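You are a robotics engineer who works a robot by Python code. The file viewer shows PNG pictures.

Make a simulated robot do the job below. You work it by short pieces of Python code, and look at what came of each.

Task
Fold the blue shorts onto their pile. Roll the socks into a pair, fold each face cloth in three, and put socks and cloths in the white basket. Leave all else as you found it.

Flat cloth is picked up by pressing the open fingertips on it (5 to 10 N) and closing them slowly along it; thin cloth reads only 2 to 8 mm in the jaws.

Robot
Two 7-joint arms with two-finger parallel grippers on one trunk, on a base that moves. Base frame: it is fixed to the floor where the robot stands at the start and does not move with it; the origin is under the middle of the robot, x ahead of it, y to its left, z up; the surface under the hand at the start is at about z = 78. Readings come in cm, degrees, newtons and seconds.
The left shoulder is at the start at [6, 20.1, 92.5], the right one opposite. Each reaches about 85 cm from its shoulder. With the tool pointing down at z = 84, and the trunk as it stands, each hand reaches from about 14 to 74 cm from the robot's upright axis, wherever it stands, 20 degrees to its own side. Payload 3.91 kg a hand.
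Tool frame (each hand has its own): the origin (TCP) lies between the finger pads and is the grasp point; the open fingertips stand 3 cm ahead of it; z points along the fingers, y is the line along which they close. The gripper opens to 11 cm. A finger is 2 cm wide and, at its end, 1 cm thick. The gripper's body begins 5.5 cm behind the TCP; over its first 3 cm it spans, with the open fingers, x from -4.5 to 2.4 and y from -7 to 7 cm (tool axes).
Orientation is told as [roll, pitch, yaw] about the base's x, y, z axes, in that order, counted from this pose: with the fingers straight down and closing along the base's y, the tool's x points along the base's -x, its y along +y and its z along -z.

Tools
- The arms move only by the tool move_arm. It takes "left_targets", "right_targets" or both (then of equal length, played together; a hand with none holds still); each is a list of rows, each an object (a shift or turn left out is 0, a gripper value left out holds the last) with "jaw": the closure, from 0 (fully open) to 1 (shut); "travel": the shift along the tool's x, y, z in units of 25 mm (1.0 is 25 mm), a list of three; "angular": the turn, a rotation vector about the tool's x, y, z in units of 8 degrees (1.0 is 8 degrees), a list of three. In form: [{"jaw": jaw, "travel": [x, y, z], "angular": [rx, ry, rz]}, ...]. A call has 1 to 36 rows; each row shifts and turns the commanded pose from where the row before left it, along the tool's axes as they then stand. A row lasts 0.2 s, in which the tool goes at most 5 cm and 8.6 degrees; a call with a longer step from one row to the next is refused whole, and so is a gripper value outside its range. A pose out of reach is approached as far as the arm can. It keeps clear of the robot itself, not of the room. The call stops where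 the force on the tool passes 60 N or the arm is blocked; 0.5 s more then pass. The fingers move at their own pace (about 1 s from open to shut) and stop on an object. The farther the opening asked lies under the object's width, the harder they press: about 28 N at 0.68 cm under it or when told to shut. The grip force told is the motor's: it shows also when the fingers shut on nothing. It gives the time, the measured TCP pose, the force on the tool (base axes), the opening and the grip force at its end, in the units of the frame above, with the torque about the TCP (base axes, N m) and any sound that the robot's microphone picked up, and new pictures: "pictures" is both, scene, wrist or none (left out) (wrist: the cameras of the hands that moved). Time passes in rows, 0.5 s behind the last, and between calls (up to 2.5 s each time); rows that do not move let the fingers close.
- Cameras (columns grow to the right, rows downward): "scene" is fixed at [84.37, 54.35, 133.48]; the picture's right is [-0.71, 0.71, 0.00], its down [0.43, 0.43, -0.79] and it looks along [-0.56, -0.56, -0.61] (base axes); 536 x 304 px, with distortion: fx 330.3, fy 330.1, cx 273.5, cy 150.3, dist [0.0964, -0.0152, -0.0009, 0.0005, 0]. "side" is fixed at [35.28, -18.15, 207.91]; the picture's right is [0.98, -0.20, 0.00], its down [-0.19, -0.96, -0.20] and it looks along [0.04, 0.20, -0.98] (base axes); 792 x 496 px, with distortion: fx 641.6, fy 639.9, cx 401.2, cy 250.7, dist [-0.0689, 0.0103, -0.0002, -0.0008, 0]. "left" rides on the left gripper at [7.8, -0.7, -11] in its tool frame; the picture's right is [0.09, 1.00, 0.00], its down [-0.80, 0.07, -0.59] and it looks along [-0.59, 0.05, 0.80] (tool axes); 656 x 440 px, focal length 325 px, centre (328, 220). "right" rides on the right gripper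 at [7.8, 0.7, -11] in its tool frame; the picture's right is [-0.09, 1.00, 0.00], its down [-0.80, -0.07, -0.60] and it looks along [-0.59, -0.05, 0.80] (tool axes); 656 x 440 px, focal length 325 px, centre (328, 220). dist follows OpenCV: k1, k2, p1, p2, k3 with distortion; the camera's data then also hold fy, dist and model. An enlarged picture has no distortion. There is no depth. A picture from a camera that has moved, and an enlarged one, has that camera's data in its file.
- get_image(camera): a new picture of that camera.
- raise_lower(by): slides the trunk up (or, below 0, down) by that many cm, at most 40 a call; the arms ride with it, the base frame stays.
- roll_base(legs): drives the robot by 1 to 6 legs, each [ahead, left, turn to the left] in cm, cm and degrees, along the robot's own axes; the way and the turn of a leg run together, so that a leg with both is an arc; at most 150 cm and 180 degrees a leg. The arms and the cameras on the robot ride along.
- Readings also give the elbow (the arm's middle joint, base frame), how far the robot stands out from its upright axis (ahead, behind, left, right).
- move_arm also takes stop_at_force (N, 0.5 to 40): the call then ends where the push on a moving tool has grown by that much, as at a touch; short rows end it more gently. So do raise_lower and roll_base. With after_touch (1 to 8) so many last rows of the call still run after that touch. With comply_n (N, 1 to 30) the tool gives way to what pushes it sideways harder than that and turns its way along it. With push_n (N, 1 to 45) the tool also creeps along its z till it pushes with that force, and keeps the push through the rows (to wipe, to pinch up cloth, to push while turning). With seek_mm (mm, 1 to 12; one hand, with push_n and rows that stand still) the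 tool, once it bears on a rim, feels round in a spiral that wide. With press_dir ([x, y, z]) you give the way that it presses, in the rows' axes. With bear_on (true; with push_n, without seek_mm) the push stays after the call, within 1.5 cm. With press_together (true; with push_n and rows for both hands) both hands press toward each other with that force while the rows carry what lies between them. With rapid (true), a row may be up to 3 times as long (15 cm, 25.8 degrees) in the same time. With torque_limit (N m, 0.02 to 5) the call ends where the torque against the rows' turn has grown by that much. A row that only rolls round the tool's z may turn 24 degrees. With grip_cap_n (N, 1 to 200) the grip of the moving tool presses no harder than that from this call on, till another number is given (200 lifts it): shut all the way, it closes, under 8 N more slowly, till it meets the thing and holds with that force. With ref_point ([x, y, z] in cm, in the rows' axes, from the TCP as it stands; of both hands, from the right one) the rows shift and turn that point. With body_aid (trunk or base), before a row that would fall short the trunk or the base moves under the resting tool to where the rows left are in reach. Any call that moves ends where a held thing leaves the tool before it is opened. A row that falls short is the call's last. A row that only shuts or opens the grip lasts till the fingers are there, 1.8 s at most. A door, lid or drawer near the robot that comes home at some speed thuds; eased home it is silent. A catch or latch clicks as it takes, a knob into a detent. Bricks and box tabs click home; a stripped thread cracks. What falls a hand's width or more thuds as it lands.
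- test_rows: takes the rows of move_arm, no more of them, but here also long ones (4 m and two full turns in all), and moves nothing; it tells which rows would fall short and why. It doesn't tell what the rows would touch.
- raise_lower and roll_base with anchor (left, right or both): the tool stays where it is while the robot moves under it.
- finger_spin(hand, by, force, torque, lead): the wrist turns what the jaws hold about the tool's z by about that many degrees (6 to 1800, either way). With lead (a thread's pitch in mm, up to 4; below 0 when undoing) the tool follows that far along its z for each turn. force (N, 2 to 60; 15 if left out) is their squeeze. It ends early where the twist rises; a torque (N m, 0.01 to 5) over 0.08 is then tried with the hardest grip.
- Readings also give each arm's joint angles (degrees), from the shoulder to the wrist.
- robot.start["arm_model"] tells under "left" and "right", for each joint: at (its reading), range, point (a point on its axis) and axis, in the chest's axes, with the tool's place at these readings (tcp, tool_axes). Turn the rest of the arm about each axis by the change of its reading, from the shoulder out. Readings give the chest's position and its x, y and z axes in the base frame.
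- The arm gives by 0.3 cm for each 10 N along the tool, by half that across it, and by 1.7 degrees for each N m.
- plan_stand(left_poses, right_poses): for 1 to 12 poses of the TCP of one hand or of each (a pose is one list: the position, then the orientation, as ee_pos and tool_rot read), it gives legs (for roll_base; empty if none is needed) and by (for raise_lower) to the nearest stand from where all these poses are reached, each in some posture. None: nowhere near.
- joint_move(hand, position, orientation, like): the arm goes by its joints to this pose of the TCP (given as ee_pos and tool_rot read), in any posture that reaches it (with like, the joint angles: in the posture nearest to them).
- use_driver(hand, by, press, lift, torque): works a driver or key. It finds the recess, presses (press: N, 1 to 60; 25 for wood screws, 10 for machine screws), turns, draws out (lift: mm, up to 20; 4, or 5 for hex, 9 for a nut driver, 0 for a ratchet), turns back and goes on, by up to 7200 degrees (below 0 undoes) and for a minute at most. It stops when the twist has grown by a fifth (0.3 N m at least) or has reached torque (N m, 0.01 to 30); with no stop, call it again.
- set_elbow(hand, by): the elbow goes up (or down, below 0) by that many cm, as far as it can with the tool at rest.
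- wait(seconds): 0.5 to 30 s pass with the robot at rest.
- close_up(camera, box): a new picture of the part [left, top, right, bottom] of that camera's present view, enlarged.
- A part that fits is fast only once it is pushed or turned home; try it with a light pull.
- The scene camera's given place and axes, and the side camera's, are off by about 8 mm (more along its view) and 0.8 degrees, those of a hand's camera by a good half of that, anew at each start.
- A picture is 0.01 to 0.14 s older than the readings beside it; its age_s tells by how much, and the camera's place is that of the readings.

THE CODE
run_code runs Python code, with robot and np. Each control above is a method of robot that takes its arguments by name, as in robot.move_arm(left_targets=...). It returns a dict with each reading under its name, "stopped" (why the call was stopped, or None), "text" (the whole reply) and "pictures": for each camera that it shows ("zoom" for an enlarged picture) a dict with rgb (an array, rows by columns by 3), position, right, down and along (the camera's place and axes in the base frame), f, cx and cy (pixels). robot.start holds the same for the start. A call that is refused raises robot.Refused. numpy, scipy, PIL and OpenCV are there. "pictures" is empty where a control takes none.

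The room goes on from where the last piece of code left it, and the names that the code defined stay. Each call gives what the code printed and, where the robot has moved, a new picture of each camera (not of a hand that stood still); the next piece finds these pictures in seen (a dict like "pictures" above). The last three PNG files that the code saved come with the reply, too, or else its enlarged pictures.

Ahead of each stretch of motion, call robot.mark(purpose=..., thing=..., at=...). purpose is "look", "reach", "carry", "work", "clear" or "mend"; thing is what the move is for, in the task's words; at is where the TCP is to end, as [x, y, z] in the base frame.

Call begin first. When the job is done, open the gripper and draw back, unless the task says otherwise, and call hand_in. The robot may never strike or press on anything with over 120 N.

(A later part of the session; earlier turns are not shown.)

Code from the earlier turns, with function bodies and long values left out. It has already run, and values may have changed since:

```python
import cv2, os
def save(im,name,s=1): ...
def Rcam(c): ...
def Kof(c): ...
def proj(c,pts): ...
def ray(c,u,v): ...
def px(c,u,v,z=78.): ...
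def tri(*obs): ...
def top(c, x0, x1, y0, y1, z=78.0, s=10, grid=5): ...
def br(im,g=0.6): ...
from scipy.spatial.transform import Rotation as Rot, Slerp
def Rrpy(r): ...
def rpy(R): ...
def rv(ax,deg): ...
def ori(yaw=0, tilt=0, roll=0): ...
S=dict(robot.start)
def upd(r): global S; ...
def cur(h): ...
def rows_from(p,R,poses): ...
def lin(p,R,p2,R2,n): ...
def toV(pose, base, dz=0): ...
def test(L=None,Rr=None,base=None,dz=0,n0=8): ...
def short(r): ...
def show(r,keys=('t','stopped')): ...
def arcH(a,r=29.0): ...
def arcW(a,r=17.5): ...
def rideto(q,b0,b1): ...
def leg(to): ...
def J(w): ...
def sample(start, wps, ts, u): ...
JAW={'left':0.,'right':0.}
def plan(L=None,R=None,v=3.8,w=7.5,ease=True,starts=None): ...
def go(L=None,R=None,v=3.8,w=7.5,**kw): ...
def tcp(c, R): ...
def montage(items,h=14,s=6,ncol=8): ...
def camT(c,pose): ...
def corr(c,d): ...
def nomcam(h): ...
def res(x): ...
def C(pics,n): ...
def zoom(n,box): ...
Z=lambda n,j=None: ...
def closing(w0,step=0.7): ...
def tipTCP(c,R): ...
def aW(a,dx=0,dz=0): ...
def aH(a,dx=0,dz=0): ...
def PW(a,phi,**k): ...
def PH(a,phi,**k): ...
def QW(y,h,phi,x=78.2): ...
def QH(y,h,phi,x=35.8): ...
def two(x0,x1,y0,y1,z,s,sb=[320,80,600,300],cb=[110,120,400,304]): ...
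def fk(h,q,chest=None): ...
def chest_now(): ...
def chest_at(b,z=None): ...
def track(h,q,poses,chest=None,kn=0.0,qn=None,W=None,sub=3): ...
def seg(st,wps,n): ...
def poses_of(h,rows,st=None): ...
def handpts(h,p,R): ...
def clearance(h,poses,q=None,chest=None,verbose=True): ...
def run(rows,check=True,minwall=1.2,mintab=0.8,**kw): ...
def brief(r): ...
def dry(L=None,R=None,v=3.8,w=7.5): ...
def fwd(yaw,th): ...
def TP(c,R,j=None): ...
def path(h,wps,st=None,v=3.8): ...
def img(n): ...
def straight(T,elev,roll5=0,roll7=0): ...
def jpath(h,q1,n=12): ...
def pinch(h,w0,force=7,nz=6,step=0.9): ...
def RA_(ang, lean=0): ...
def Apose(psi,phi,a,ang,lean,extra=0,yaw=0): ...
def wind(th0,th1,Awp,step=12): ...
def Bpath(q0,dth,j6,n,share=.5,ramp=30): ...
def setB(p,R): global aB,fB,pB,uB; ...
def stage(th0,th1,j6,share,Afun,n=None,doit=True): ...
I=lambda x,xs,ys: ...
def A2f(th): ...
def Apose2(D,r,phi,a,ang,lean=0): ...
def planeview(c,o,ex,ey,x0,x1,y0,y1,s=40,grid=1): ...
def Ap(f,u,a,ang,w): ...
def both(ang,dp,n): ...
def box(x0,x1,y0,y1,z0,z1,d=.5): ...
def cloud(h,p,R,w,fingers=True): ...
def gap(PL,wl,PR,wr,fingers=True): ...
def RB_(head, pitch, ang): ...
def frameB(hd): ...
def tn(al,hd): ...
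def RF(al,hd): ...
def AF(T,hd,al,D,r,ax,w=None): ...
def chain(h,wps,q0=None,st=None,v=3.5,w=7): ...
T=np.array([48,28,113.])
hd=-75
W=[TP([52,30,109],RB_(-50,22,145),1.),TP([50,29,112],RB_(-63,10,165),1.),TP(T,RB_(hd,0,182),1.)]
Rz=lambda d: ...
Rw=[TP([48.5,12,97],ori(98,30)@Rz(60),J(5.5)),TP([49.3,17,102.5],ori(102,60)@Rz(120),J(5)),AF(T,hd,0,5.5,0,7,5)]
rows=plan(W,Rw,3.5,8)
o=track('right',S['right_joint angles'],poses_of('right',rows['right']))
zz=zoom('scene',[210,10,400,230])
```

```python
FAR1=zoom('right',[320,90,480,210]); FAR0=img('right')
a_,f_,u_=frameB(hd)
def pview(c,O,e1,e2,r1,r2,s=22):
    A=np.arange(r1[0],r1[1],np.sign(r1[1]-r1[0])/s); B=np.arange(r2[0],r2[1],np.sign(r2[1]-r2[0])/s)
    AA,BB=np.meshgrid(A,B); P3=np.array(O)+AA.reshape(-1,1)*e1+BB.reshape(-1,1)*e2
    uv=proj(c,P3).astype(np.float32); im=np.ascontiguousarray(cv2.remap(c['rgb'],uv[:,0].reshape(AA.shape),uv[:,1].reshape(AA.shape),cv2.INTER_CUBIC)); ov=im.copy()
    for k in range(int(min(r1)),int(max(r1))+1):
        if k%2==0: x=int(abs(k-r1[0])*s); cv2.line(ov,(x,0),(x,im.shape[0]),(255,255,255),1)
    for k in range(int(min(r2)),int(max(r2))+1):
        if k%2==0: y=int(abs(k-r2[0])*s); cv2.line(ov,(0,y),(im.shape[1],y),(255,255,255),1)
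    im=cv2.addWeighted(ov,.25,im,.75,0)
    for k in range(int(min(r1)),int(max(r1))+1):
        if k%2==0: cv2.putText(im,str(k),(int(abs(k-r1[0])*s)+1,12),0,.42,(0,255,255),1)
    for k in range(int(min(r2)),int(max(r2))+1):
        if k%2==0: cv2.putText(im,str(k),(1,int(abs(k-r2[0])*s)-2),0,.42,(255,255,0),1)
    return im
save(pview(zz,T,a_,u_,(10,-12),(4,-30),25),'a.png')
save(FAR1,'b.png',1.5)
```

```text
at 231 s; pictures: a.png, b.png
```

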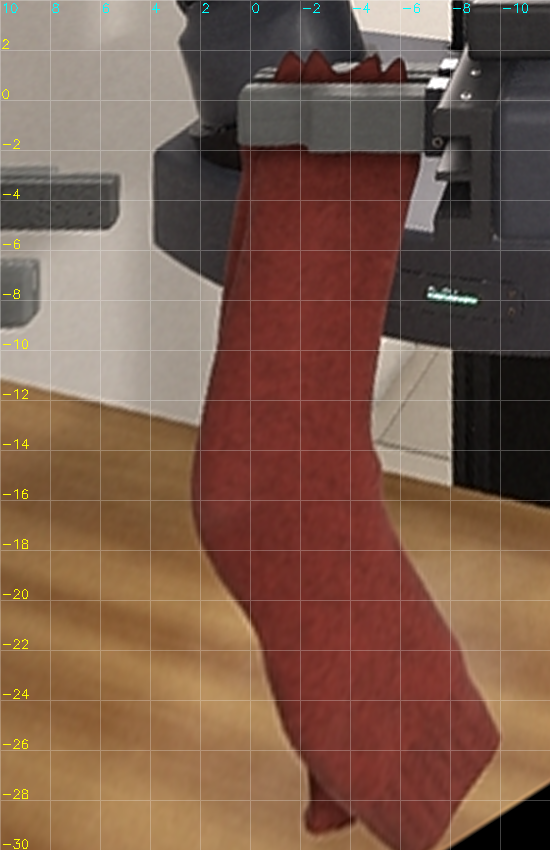

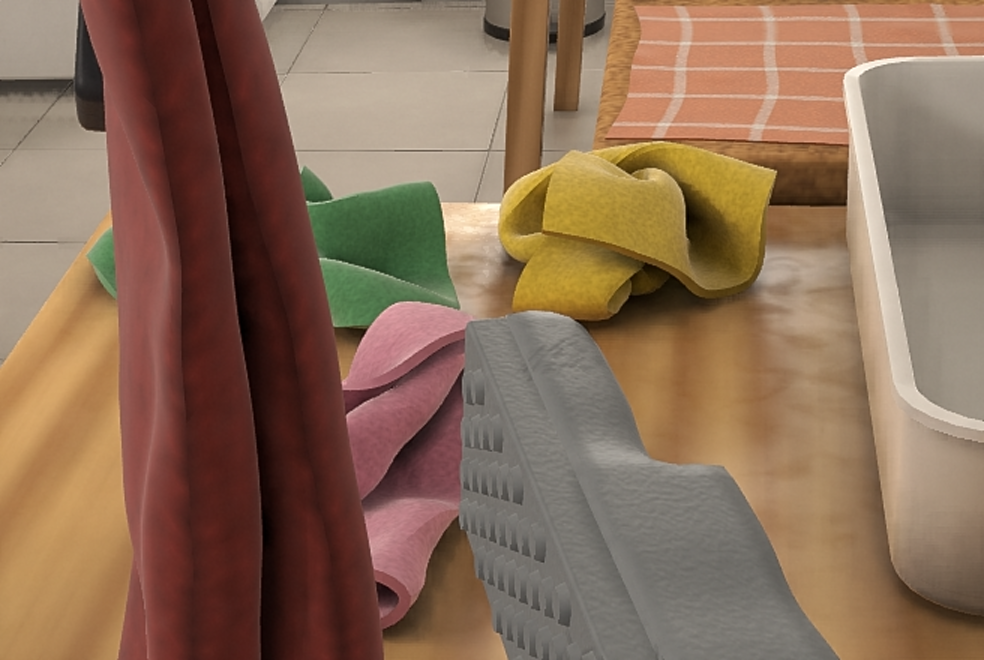

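```python
Rw=[AF(T,hd,0,5.5,-0.2,1,4.5),AF(T,hd,0,5.5,-0.2,-4.8,3.0)]
print(gap(cur('left'),.5,Rw[-1],3))
robot.mark(purpose='mend',thing='socks',at=[float(x) for x in Rw[-1][0]])
rows=plan(R=Rw,v=3.0); rows['right']+=Z(1,1.0)
r=run(rows)
T2=T-2.8*a_-0.8*u_
r=run({'left':Z(1,J(2.2))})
rows=plan(L=[TP(T2,RB_(hd,0,182),J(2.2))],v=1.5); rows['left']+=Z(1,1.0)
r=run(rows)
zz=zoom('scene',[250,30,400,230]); save(pview(zz,T2,a_,u_,(12,-10),(4,-30),25),'a.png')
```

```text
3.4244402128335243
t 237.6 stopped None
  left [47.16, 30.86, 112.98] [92.1, -87.9, -167.2] F [-1.4, -0.5, -1.7] w 0.38 g 27.4 elb [18.2, 49.9, 133.7]
  right [47.77, 29.86, 107.47] [2.3, 90.0, -72.8] F [0.9, 0.2, 0.4] w 0.42 g 27.8 elb [31.2, -1.1, 127.3]
   robot x, y, heading: [0.03, 16.03, -0.1]
   stops so far: 1
t 238.4 stopped None
  left [47.21, 30.88, 113.01] [93.1, -88.0, -168.1] F [-1.5, -0.6, -1.4] w 2.2 g 0.0 elb [18.2, 49.9, 133.7]
  right [47.77, 29.86, 107.46] [1.8, 90.0, -73.3] F [0.7, 0.2, 0.1] w 0.42 g 28.0 elb [31.2, -1.1, 127.3]
   robot x, y, heading: [0.03, 16.03, -0.1]
   stops so far: 1
t 240.2 stopped None
  left [46.43, 33.6, 112.19] [89.2, -87.8, -164.2] F [-1.3, -0.5, -1.3] w 0.38 g 27.5 elb [18.0, 50.6, 133.4]
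  right [47.77, 29.87, 107.47] [3.1, 90.0, -72.0] F [0.6, 0.3, 0.3] w 0.42 g 28.0 elb [31.2, -1.1, 127.3]
   robot x, y, heading: [0.03, 16.03, -0.1]
   stops so far: 1
at 240 s; pictures: scene, right, left, side, a.png
```

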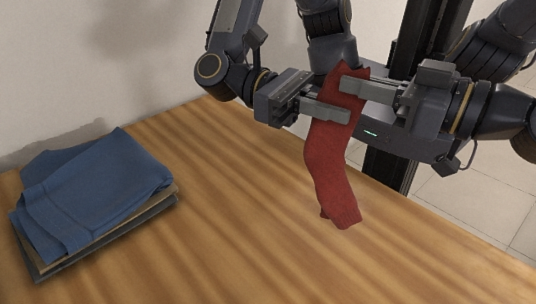

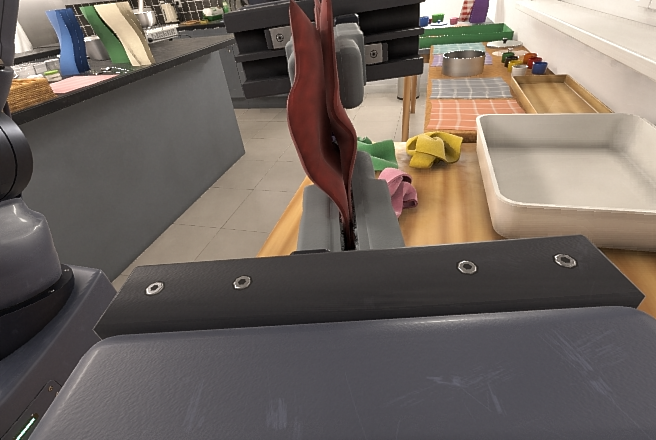

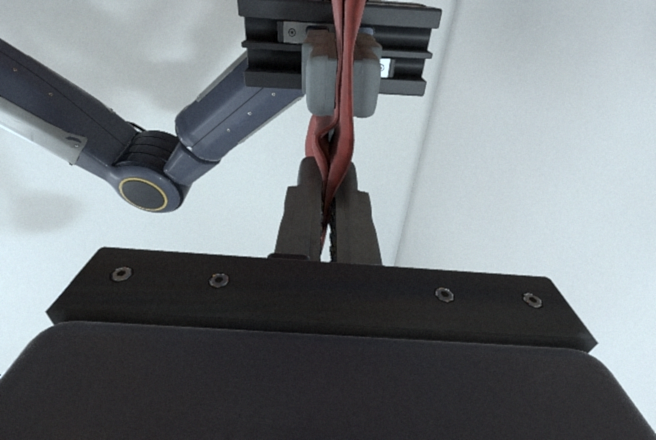

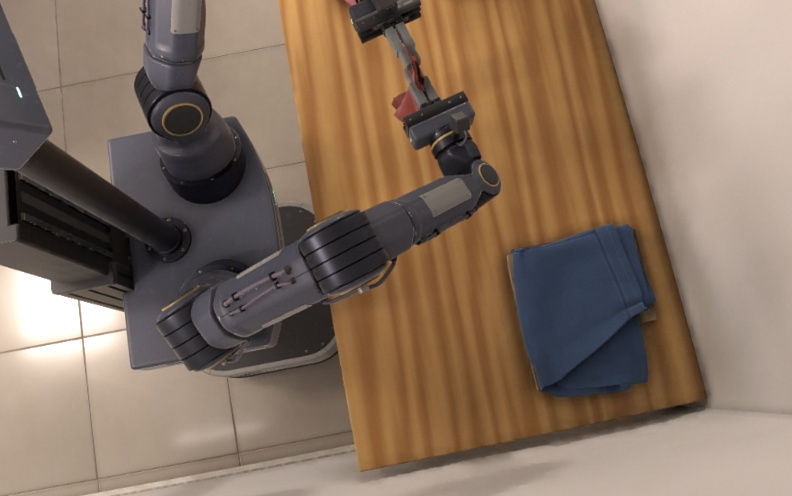

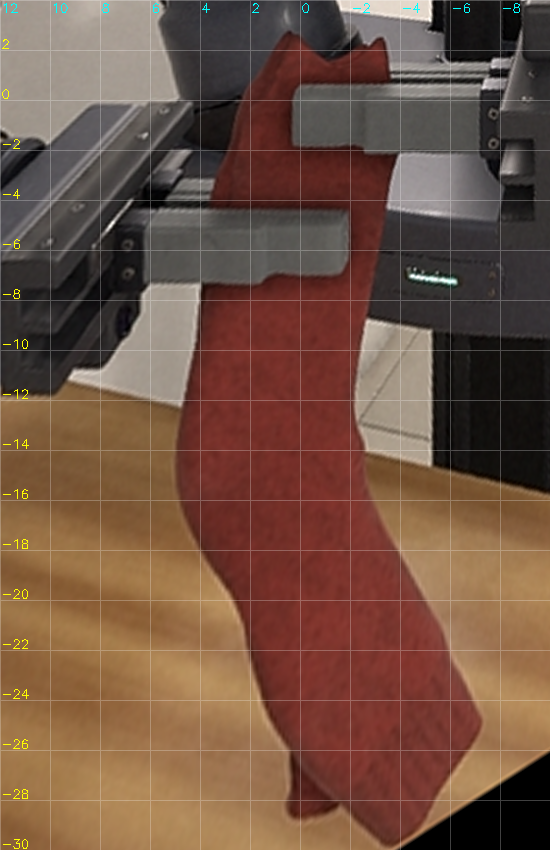

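```python
T=T2.copy()
r=run({'right':Z(1,J(1.25))})
Rw=[AF(T,hd,0,13,-0.2,-1.8,1.25),AF(T,hd,0,17,-0.2,-2.8,1.25),AF(T,hd,0,21,-0.2,-4.8,1.25)]
robot.mark(purpose='mend',thing='socks',at=[float(x) for x in Rw[-1][0]])
r=go(R=Rw,v=1.8)
zz=zoom('scene',[250,30,400,260]); save(pview(zz,T,a_,u_,(12,-10),(4,-30),25),'a.png')
save(br(zoom('right',[220,60,480,300]),.7),'b.png',1.3)
```

```text
t 241.0 stopped None
  left [46.43, 33.6, 112.19] [89.1, -87.8, -164.2] F [-1.3, -0.6, -1.4] w 0.38 g 27.8 elb [18.0, 50.6, 133.4]
  right [47.74, 29.82, 107.49] [-14.4, 90.0, -89.6] F [0.8, 0.2, 0.5] w 1.23 g 0.1 elb [31.2, -1.1, 127.4]
   robot x, y, heading: [0.03, 16.03, -0.1]
   stops so far: 1
t 243.9 stopped None
  left [46.43, 33.61, 112.19] [88.9, -87.8, -163.9] F [-1.4, -0.5, -1.5] w 0.38 g 28.5 elb [18.0, 50.6, 133.4]
  right [47.05, 32.51, 91.08] [-15.9, 90.0, -91.0] F [0.4, 0.2, 0.7] w 1.23 g 0.2 elb [37.0, 2.3, 116.5]
   robot x, y, heading: [0.03, 16.03, -0.1]
   stops so far: 1
at 244 s; pictures: scene, right, side, a.png, b.png
```

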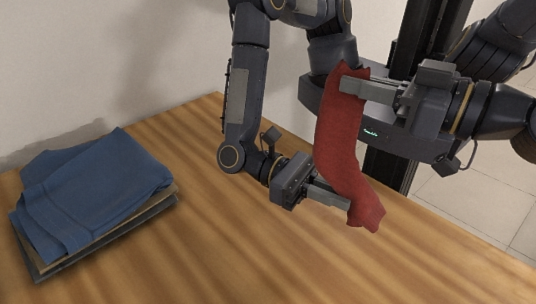

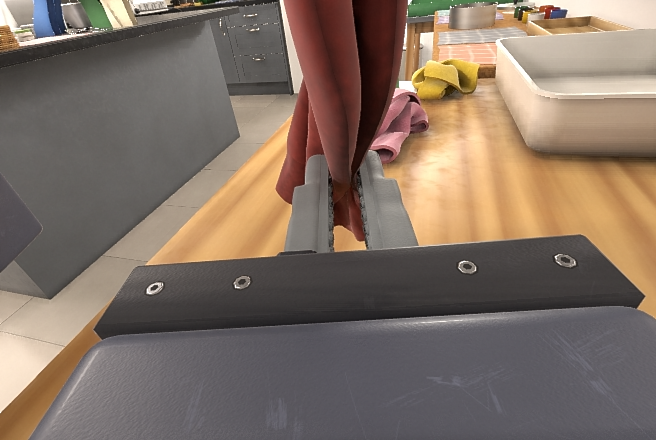

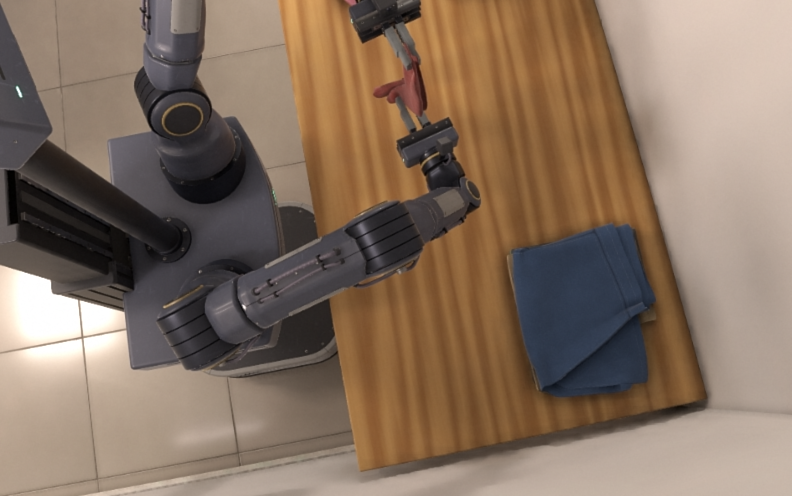

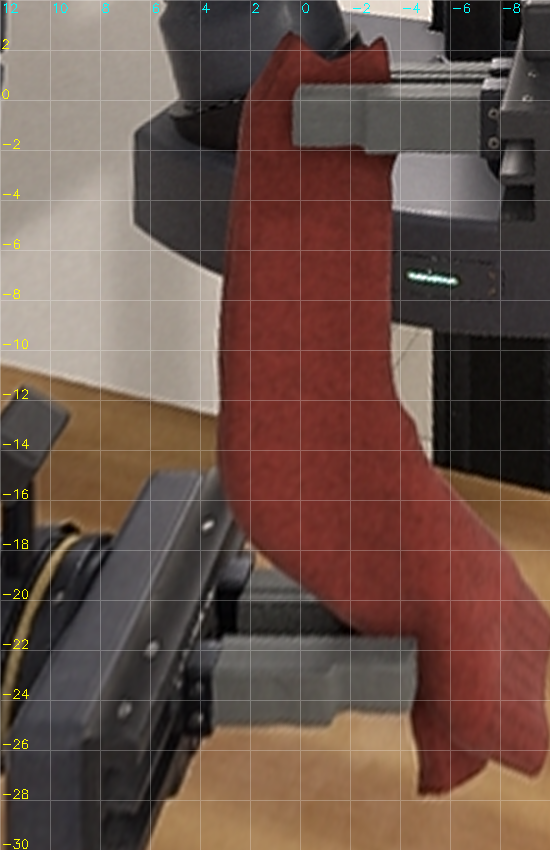

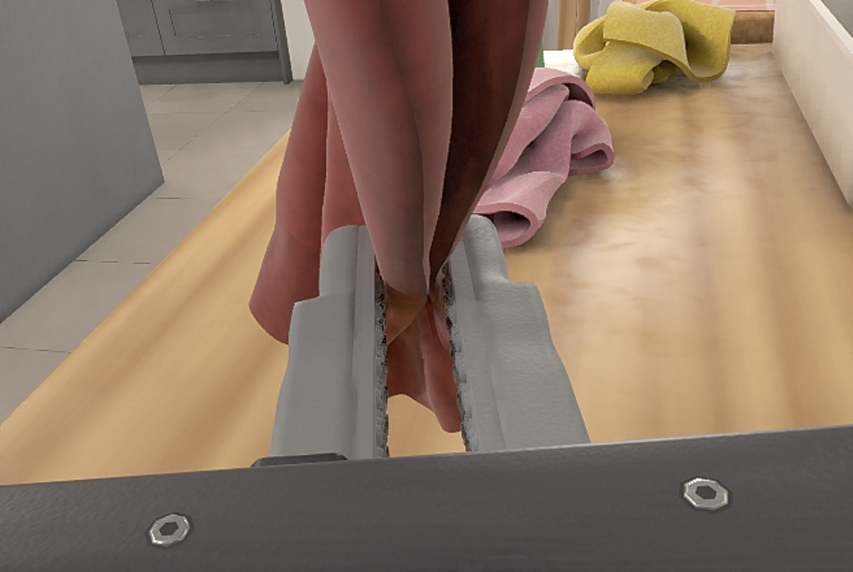

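```python
r=run({'right':Z(1,J(7))})
Rw=[AF(T,hd,0,20,0.3,-5.2,7)]
r=go(R=Rw,v=1.5)
zz=zoom('scene',[250,30,400,260]); save(pview(zz,T,a_,u_,(12,-10),(4,-30),25),'a.png')
save(br(zoom('right',[200,40,500,300]),.7),'b.png',1.3)
save(br(zoom('side',[350,40,470,160]),.7),'c.png',1.0)
```

```text
t 245.5 stopped None
  left [46.43, 33.61, 112.19] [89.4, -87.8, -164.4] F [-1.4, -0.6, -1.5] w 0.38 g 27.7 elb [18.1, 50.6, 133.4]
  right [47.06, 32.49, 91.13] [34.9, 90.0, -40.1] F [0.5, 0.0, 0.4] w 6.96 g 0.1 elb [37.0, 2.2, 116.5]
   robot x, y, heading: [0.03, 16.03, -0.1]
   stops so far: 1
t 246.7 stopped None
  left [46.43, 33.61, 112.18] [89.3, -87.8, -164.4] F [-1.5, -0.6, -1.4] w 0.38 g 28.3 elb [18.1, 50.6, 133.5]
  right [46.42, 32.75, 92.21] [37.5, 90.0, -37.5] F [0.9, 0.3, 0.6] w 6.96 g 0.1 elb [36.5, 2.5, 117.8]
   robot x, y, heading: [0.03, 16.03, -0.1]
   stops so far: 1
at 248 s; pictures: scene, right, side, a.png, b.png, c.png
```

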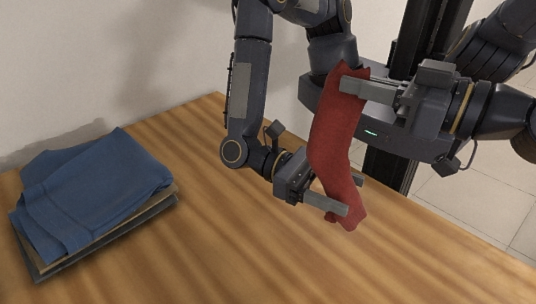

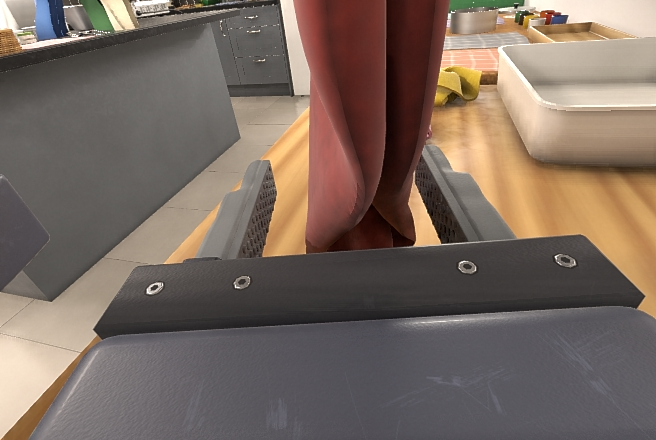

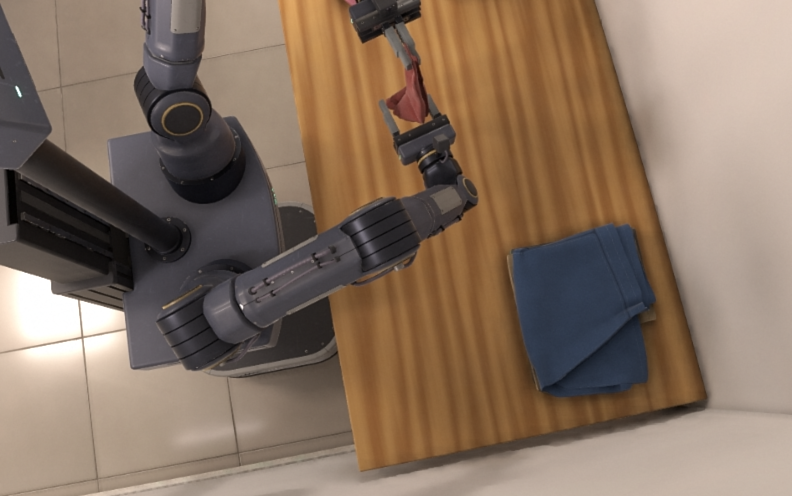

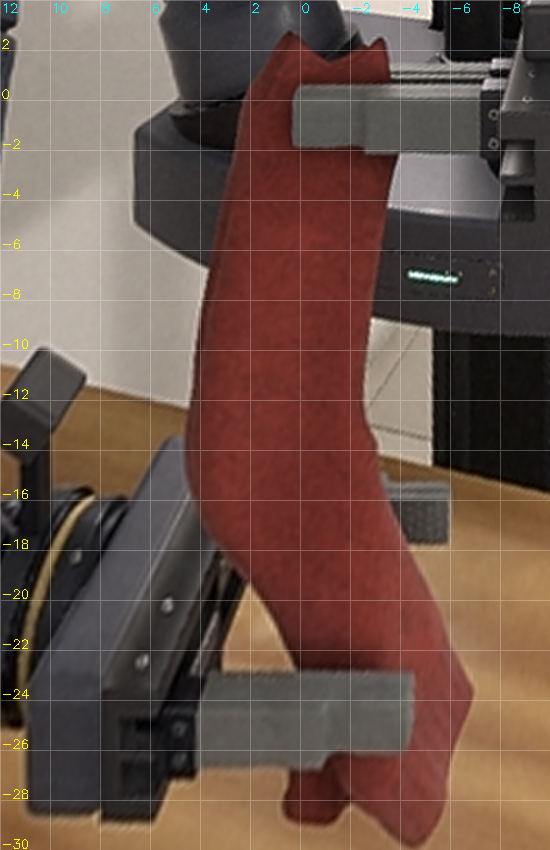

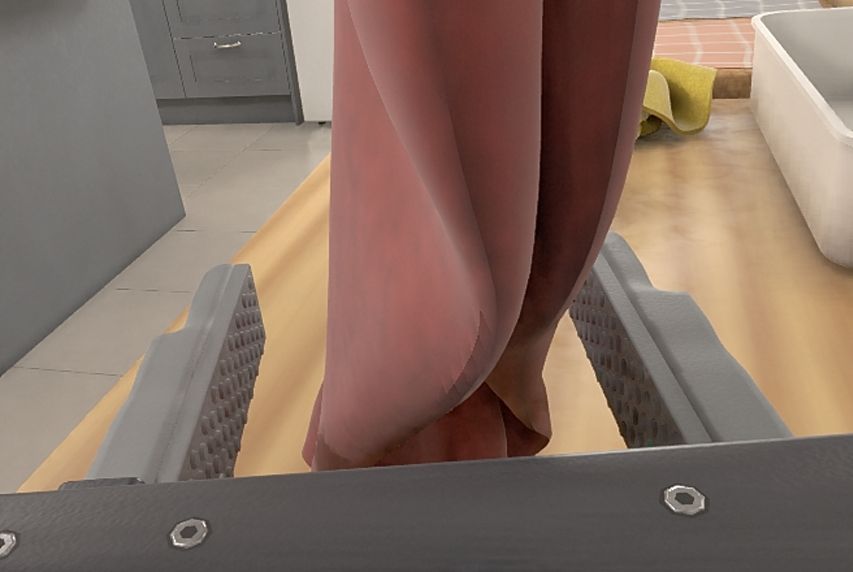

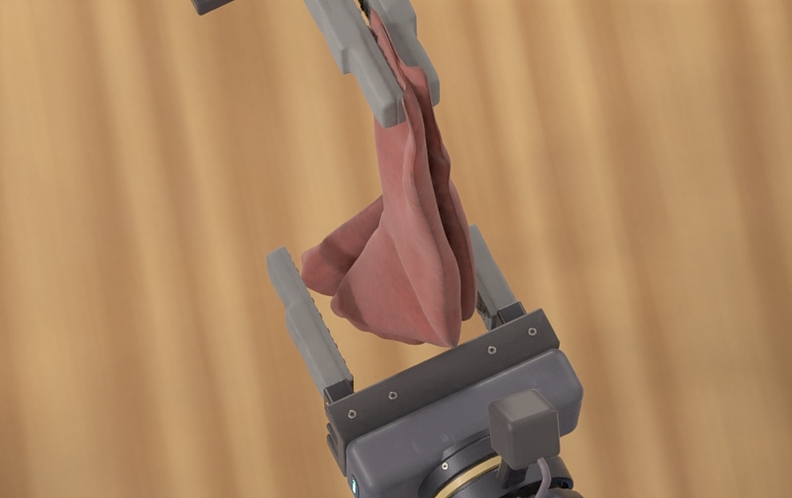

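```python
zs=zoom('scene',[300,165,390,245]); z2=zoom('side',[370,70,450,135])
save(br(zs,.7),'a.png',2); save(br(z2,.7),'b.png',1.3)
```

```text
at 250 s; pictures: a.png, b.png
```

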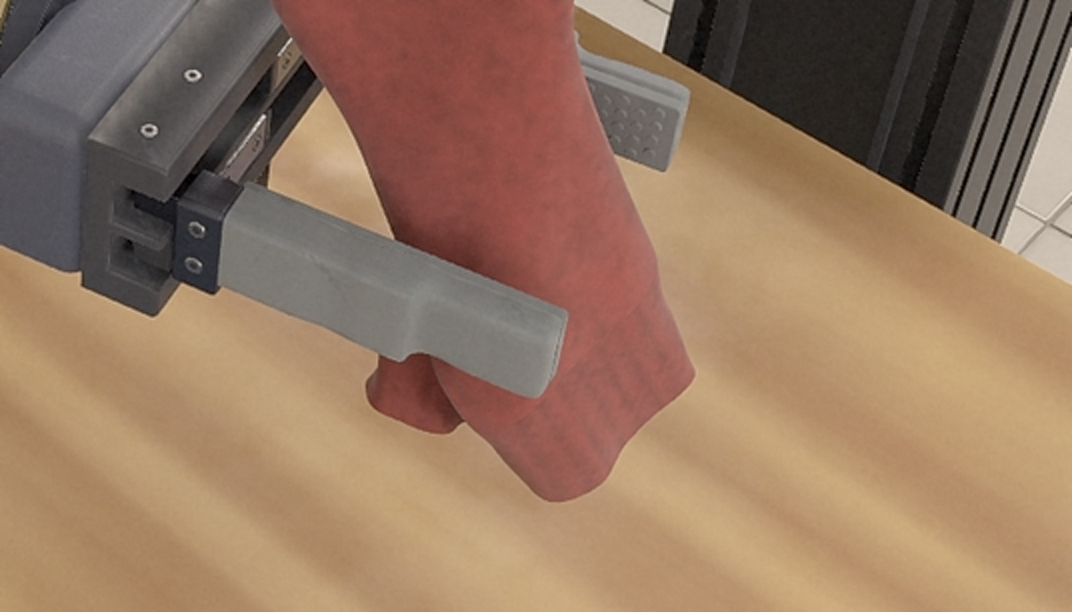

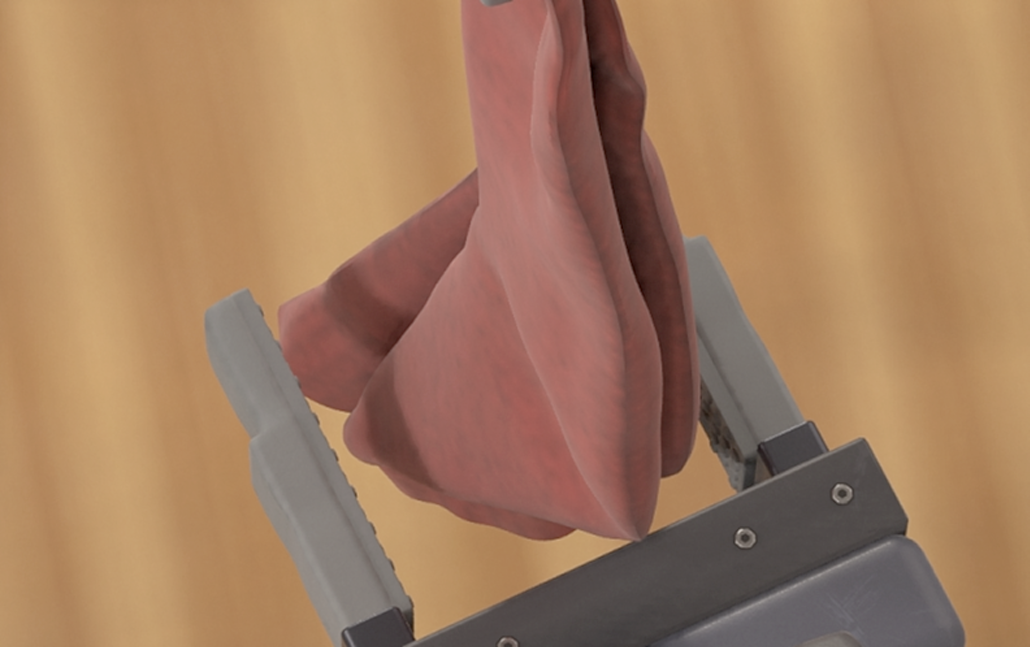

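```python
def afu(p): d=np.array(p)-T; return np.round([d@a_,d@f_,d@u_],1)
for nm,s_,d_ in [('far instep corner',(694,374),(282,308)),('far heel corner',(558,500),(345,408)),('near heel corner',(370,395),(550,538)),('finger far tip',(566,310),(686,238)),('finger near tip',(690,92),(247,290))]:
    p,e=tri((zs,s_[0]/2,s_[1]/2),(z2,d_[0]/1.3,d_[1]/1.3)); print(nm,p,e,afu(p))
for nm,c,(u,v),zz_ in [('far heel corner',zs,(558/2,500/2),(84,85,86,87)),('near heel corner',zs,(370/2,395/2),(84,85,86,87)),('near other',zs,(445/2,432/2),(84,85,86,87)),('near instep',z2,(345/1.3,440/1.3),(86,88))]:
    print(nm,[afu(px(c,u,v,z)).tolist() for z in zz_])
```

```text
far instep corner [43.22 37.18 86.53] [0.0, 0.0] [ -7.3  -2.2 -25.7]
far heel corner [44.84 36.02 82.38] [0.69, 0.69] [ -5.8  -1.  -29.8]
near heel corner [47.97 31.64 85.03] [0.2, 0.2] [ -0.7   0.9 -27.2]
finger far tip [50.06 35.6  92.44] [1.39, 1.39] [ -4.    4.  -19.8]
finger near tip [42.09 34.75 93.22] [0.15, 0.15] [ -5.2  -4.  -19. ]
far heel corner [[-5.5, 0.8, -28.2], [-5.6, 1.7, -27.2], [-5.8, 2.5, -26.2], [-5.9, 3.4, -25.2]]
near heel corner [[-0.3, 0.2, -28.2], [-0.6, 1.0, -27.2], [-0.8, 1.9, -26.2], [-1.1, 2.7, -25.2]]
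near other [[-2.3, 0.3, -28.2], [-2.6, 1.2, -27.2], [-2.8, 2.0, -26.2], [-3.0, 2.8, -25.2]]
near instep [[-4.3, -2.2, -26.2], [-3.5, -2.6, -24.2]]
at 250 s; pictures: none, as the robot has not moved
```

```python
Rg=Rz(33)@RF(0,hd)
tipg=T-8.0*a_-2.9*f_-23.8*u_
Rw=[TP(tipg,Rg,J(7))]
dry(R=Rw,v=2,w=6)
robot.mark(purpose='mend',thing='socks',at=[float(x) for x in Rw[-1][0]])
r=go(R=Rw,v=2,w=6)
save(br(zoom('side',[370,60,470,140]),.7),'c.png',1.0)
zs=zoom('scene',[290,150,400,250]); save(br(zs,.7),'a.png',1.6)
```

```text
7 rows every row is in reach
  right wall 32.2 table 4.4 err 0.0 jointroom 9 q [-21.  98.  -8.  33.  68. 106.  56.] elb [ 37.    9.1 105.2]
t 251.5 stopped None
  left [46.42, 33.61, 112.2] [89.3, -87.8, -164.4] F [-1.5, -0.6, -1.4] w 0.38 g 28.0 elb [18.1, 50.6, 133.5]
  right [44.61, 35.71, 88.36] [-36.1, 89.9, -78.1] F [0.6, 0.1, 0.6] w 6.96 g 0.0 elb [36.9, 8.9, 105.6]
   robot x, y, heading: [0.03, 16.03, -0.1]
   stops so far: 1
at 252 s; pictures: scene, right, side, c.png, a.png
```

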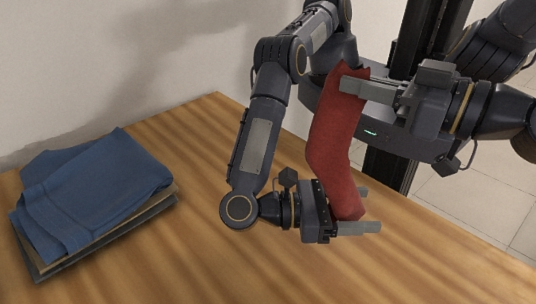

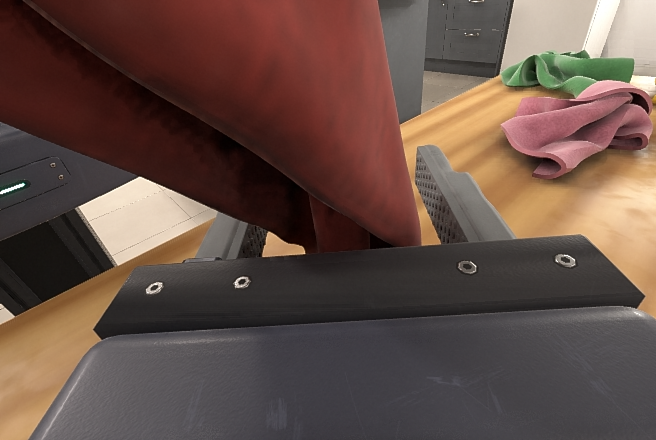

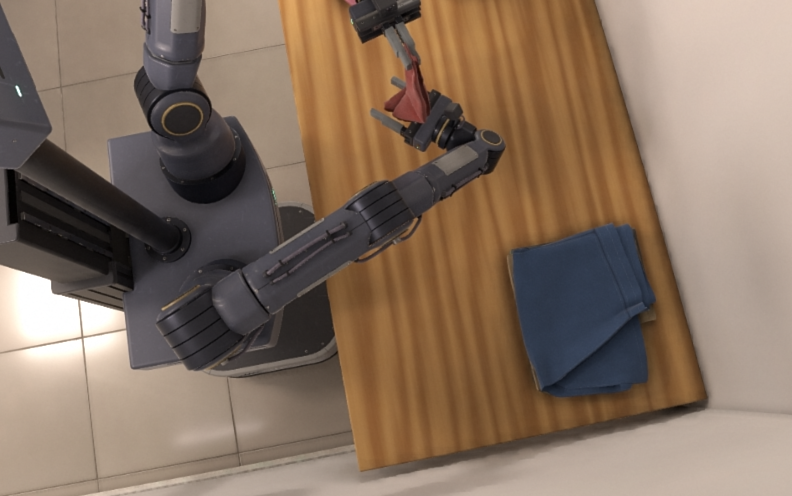

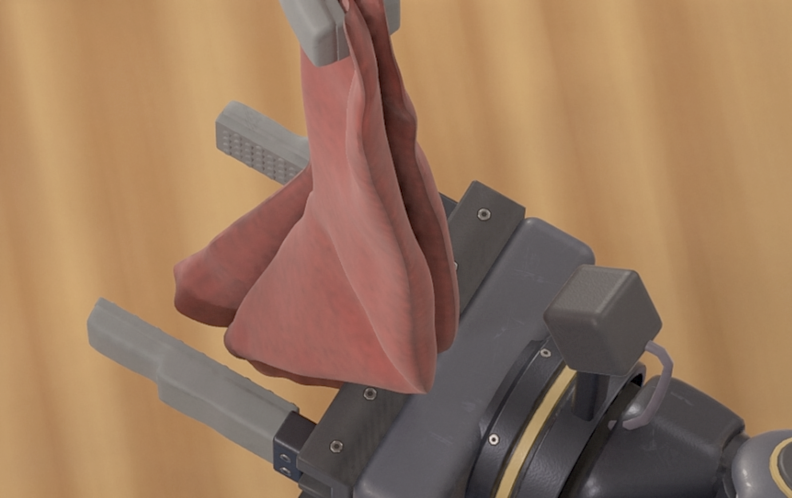

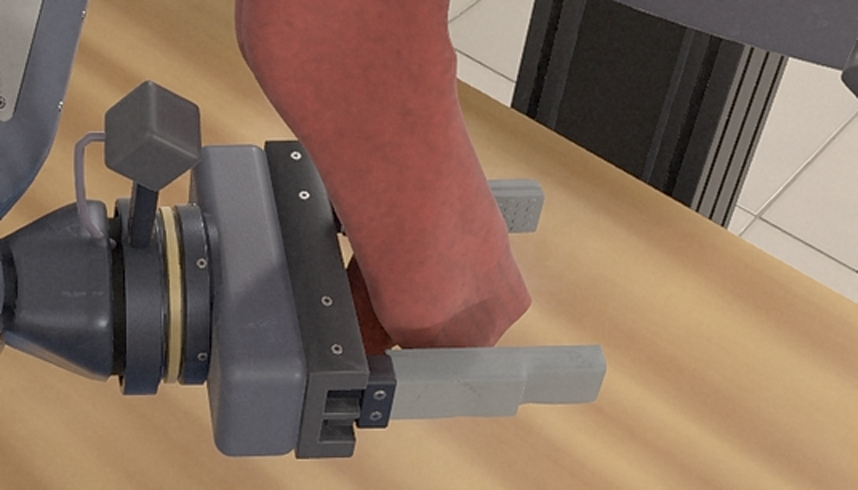

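```python
FAR2=img('right')
r=run({'right':closing(7,1.0)})
zs=zoom('scene',[290,150,400,250]); save(br(zs,.7),'a.png',1.6)
save(br(zoom('side',[370,60,470,140]),.7),'c.png',1.0)
```

```text
t 254.1 stopped None
  left [46.43, 33.61, 112.19] [89.3, -87.8, -164.4] F [-1.4, -0.5, -1.3] w 0.38 g 27.9 elb [18.1, 50.6, 133.5]
  right [44.66, 35.65, 88.4] [5.3, 90.0, -36.6] F [0.6, 0.3, 0.6] w 0.45 g 27.5 elb [36.9, 8.8, 105.6]
   robot x, y, heading: [0.03, 16.03, -0.1]
   stops so far: 1
at 254 s; pictures: scene, right, side, a.png, c.png
```

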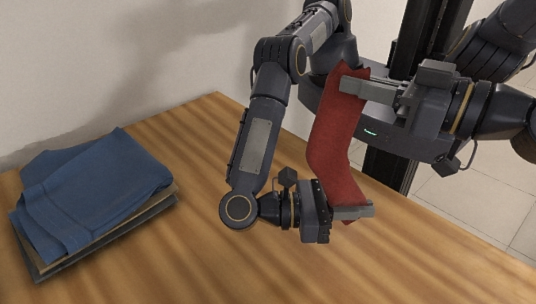

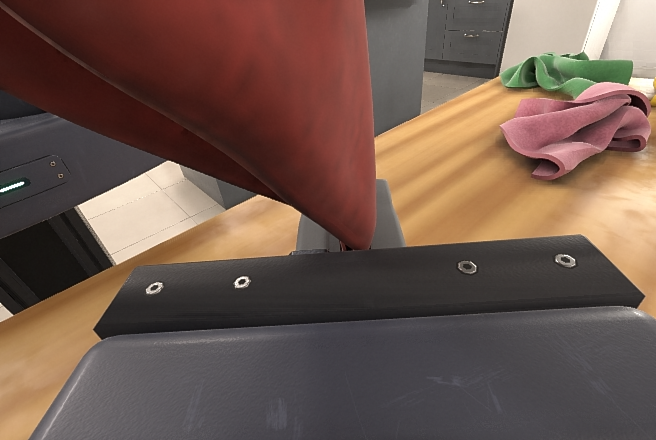

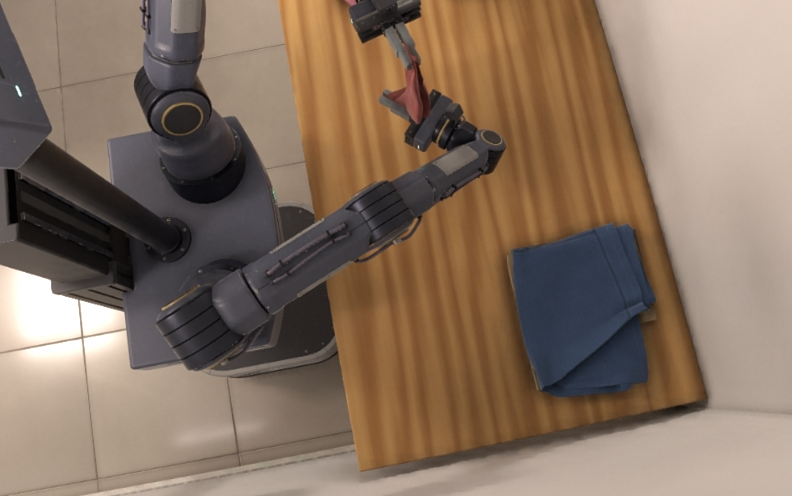

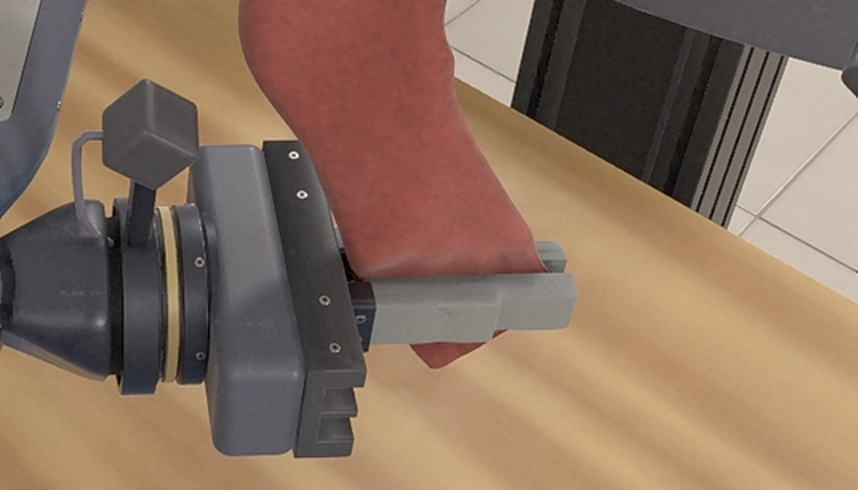

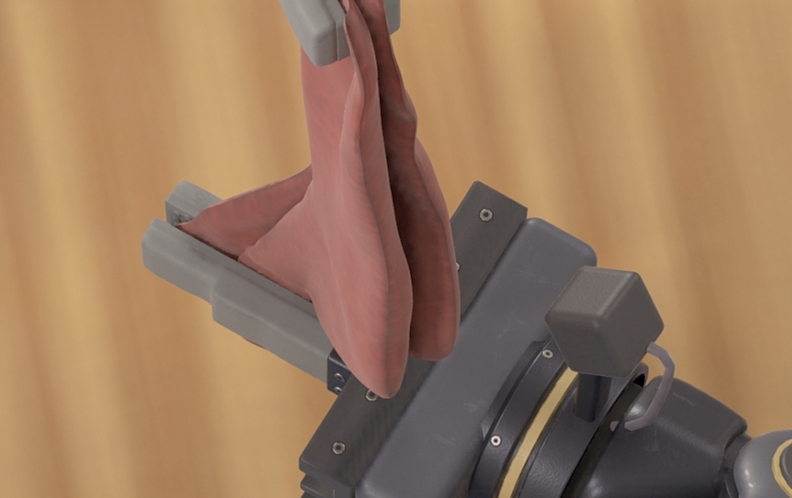

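```python
L0=24.3
def cons(psi): return np.interp(psi,[0,45,90,180,270,360,450,540,630,720],[0,.3,1.2,4.6,8.2,12,15.8,20,24.6,29.4])
def rad(psi): return np.interp(psi,[0,90,180,360,540,720],[0,1.4,1.8,2.1,2.6,3.0])
def axl(psi): return np.interp(psi,[0,180,300,400,480,570,700],[-9.7,-9.2,-8.2,-7,-5.8,-4.8,-4.8])
def W2(thL,al,extra=0,alo=None):
    psi=thL+al; D=L0-cons(psi)+extra
    q=AF(T,hd,al,D,rad(psi),axl(psi),0)
    if alo is not None: q=TP(q[0]+3*q[1][:,2],RF(alo,hd),1.)
    return TP(T,RB_(hd,0,182-thL),1.),q
def windrows(seq,step=12):
    # seq: list of (thL,al,extra[,alo]); the left only rolls
    Ls=[W2(*s)[0] for s in seq]; Rs=[W2(*s)[1] for s in seq]
    return {'left':rows_from(*cur('left'),Ls),'right':rows_from(*cur('right'),Rs)}
n=9
seq=[(90*(i+1)/n,0,-0.3) for i in range(n)]
Ls=[W2(*s)[0] for s in seq]; Rs=[W2(*s)[1] for s in seq]
p0,R0_=cur('right'); tip0=p0+3*R0_[:,2]
for i in range(n):
    k=min(1,(i+1)/6); tp=Rs[i][0]+3*Rs[i][1][:,2]; t0=W2(0,0,-.3)[1]; t0=t0[0]+3*t0[1][:,2]
    Rs[i]=TP(tp+(1-k)*(tip0-t0),Rz(33*(1-k))@RF(0,hd),1.)
Ls2=[dict(travel=[0,0,0],angular=[0,0,-10/8],jaw=1.) for _ in range(n)]
rows={'left':Ls2,'right':rows_from(p0,R0_,Rs)}
robot.mark(purpose='work',thing='socks',at=[float(x) for x in Rs[-1][0]])
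r=run(rows)
print(S['left_joint angles'],S['right_joint angles'])
zz=zoom('scene',[250,30,400,260]); save(pview(zz,T,a_,u_,(12,-12),(4,-28),25),'a.png')
```

```text
t 256.4 stopped None
  left [46.46, 33.64, 112.18] [-89.9, -2.3, 14.9] F [-1.7, -0.2, -1.3] w 0.38 g 27.4 elb [18.3, 50.0, 133.6]
  right [44.21, 36.62, 89.35] [19.1, 90.0, -55.8] F [0.6, 0.2, 0.9] w 0.45 g 27.5 elb [36.9, 4.3, 115.3]
   robot x, y, heading: [0.03, 16.03, -0.1]
   stops so far: 1
[14.6, 22.7, -8.4, 104.6, 73.2, 85.2, -45.5] [-20.0, 79.2, -3.0, 76.9, 86.1, 73.6, 30.4]
at 257 s; pictures: scene, right, left, side, a.png
```

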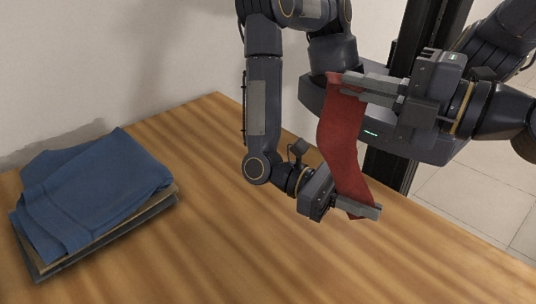

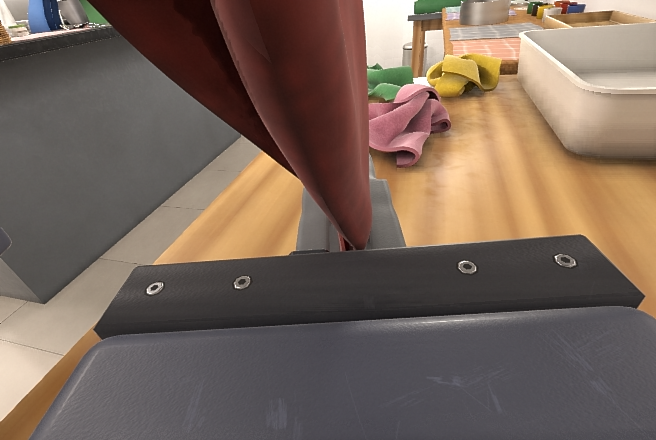

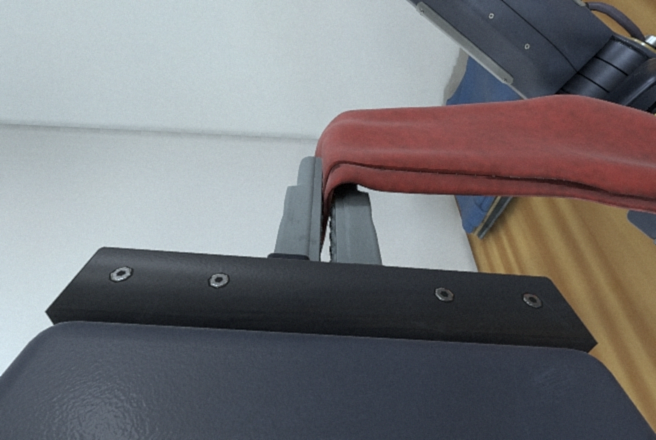

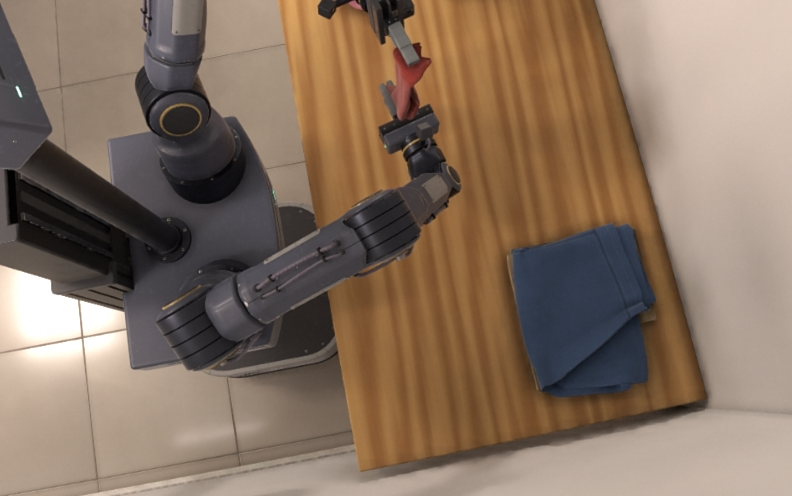

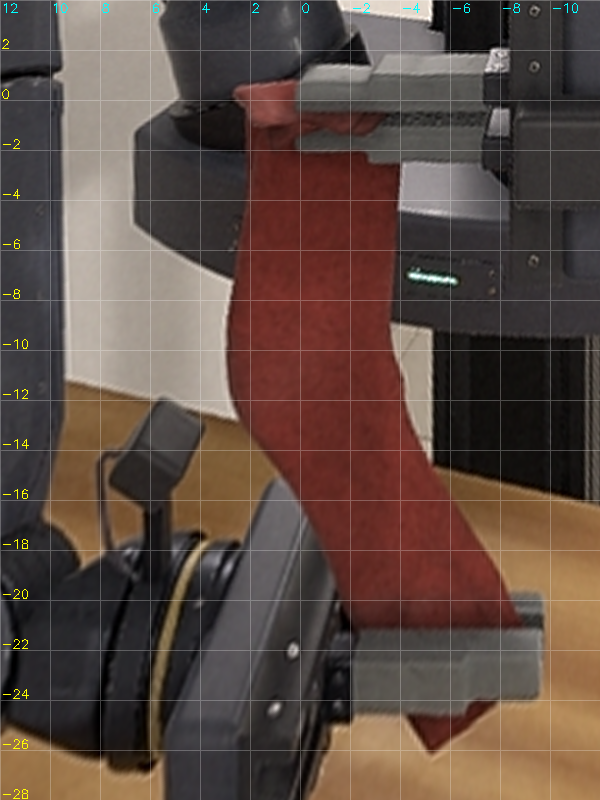

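```python
def axl(psi): return np.interp(psi,[0,90,180,300,400,480,570,700],[-9.7,-9.45,-8.4,-7.6,-6.6,-5.6,-4.8,-4.8])
def wrows(th0,th1,al0,al1,e0,e1,n,alo=None):
    seq=[(th0+(th1-th0)*k,al0+(al1-al0)*k,e0+(e1-e0)*k,None if alo is None else alo[0]+(alo[1]-alo[0])*k) for k in np.arange(1,n+1)/n]
    Rs=[W2(*s)[1] for s in seq]
    return {'left':[dict(travel=[0,0,0],angular=[0,0,-(th1-th0)/n/8],jaw=1.) for _ in range(n)],'right':rows_from(*cur('right'),Rs)},Rs
rows,Rs=wrows(90,210,0,0,-.3,0.1,10)
robot.mark(purpose='work',thing='socks',at=[float(x) for x in Rs[-1][0]])
r=run(rows)
print(S['left_joint angles'],S['right_joint angles'])
zz=zoom('scene',[250,30,400,260]); save(pview(zz,T,a_,u_,(12,-12),(6,-24),25),'a.png')
```

```text
t 258.9 stopped None
  left [46.52, 33.65, 112.11] [90.3, 62.3, -164.8] F [-1.6, -0.5, -1.4] w 0.38 g 27.9 elb [19.0, 48.9, 133.9]
  right [44.14, 35.24, 93.58] [8.6, 90.0, -66.2] F [0.8, 0.5, 0.8] w 0.45 g 28.2 elb [35.8, 3.1, 119.1]
   robot x, y, heading: [0.03, 16.03, -0.1]
   stops so far: 1
[9.6, 23.4, -14.9, 104.5, 75.0, 87.6, 73.6] [-20.8, 72.2, -3.9, 81.8, 86.0, 74.3, 32.5]
at 259 s; pictures: scene, right, left, side, a.png
```

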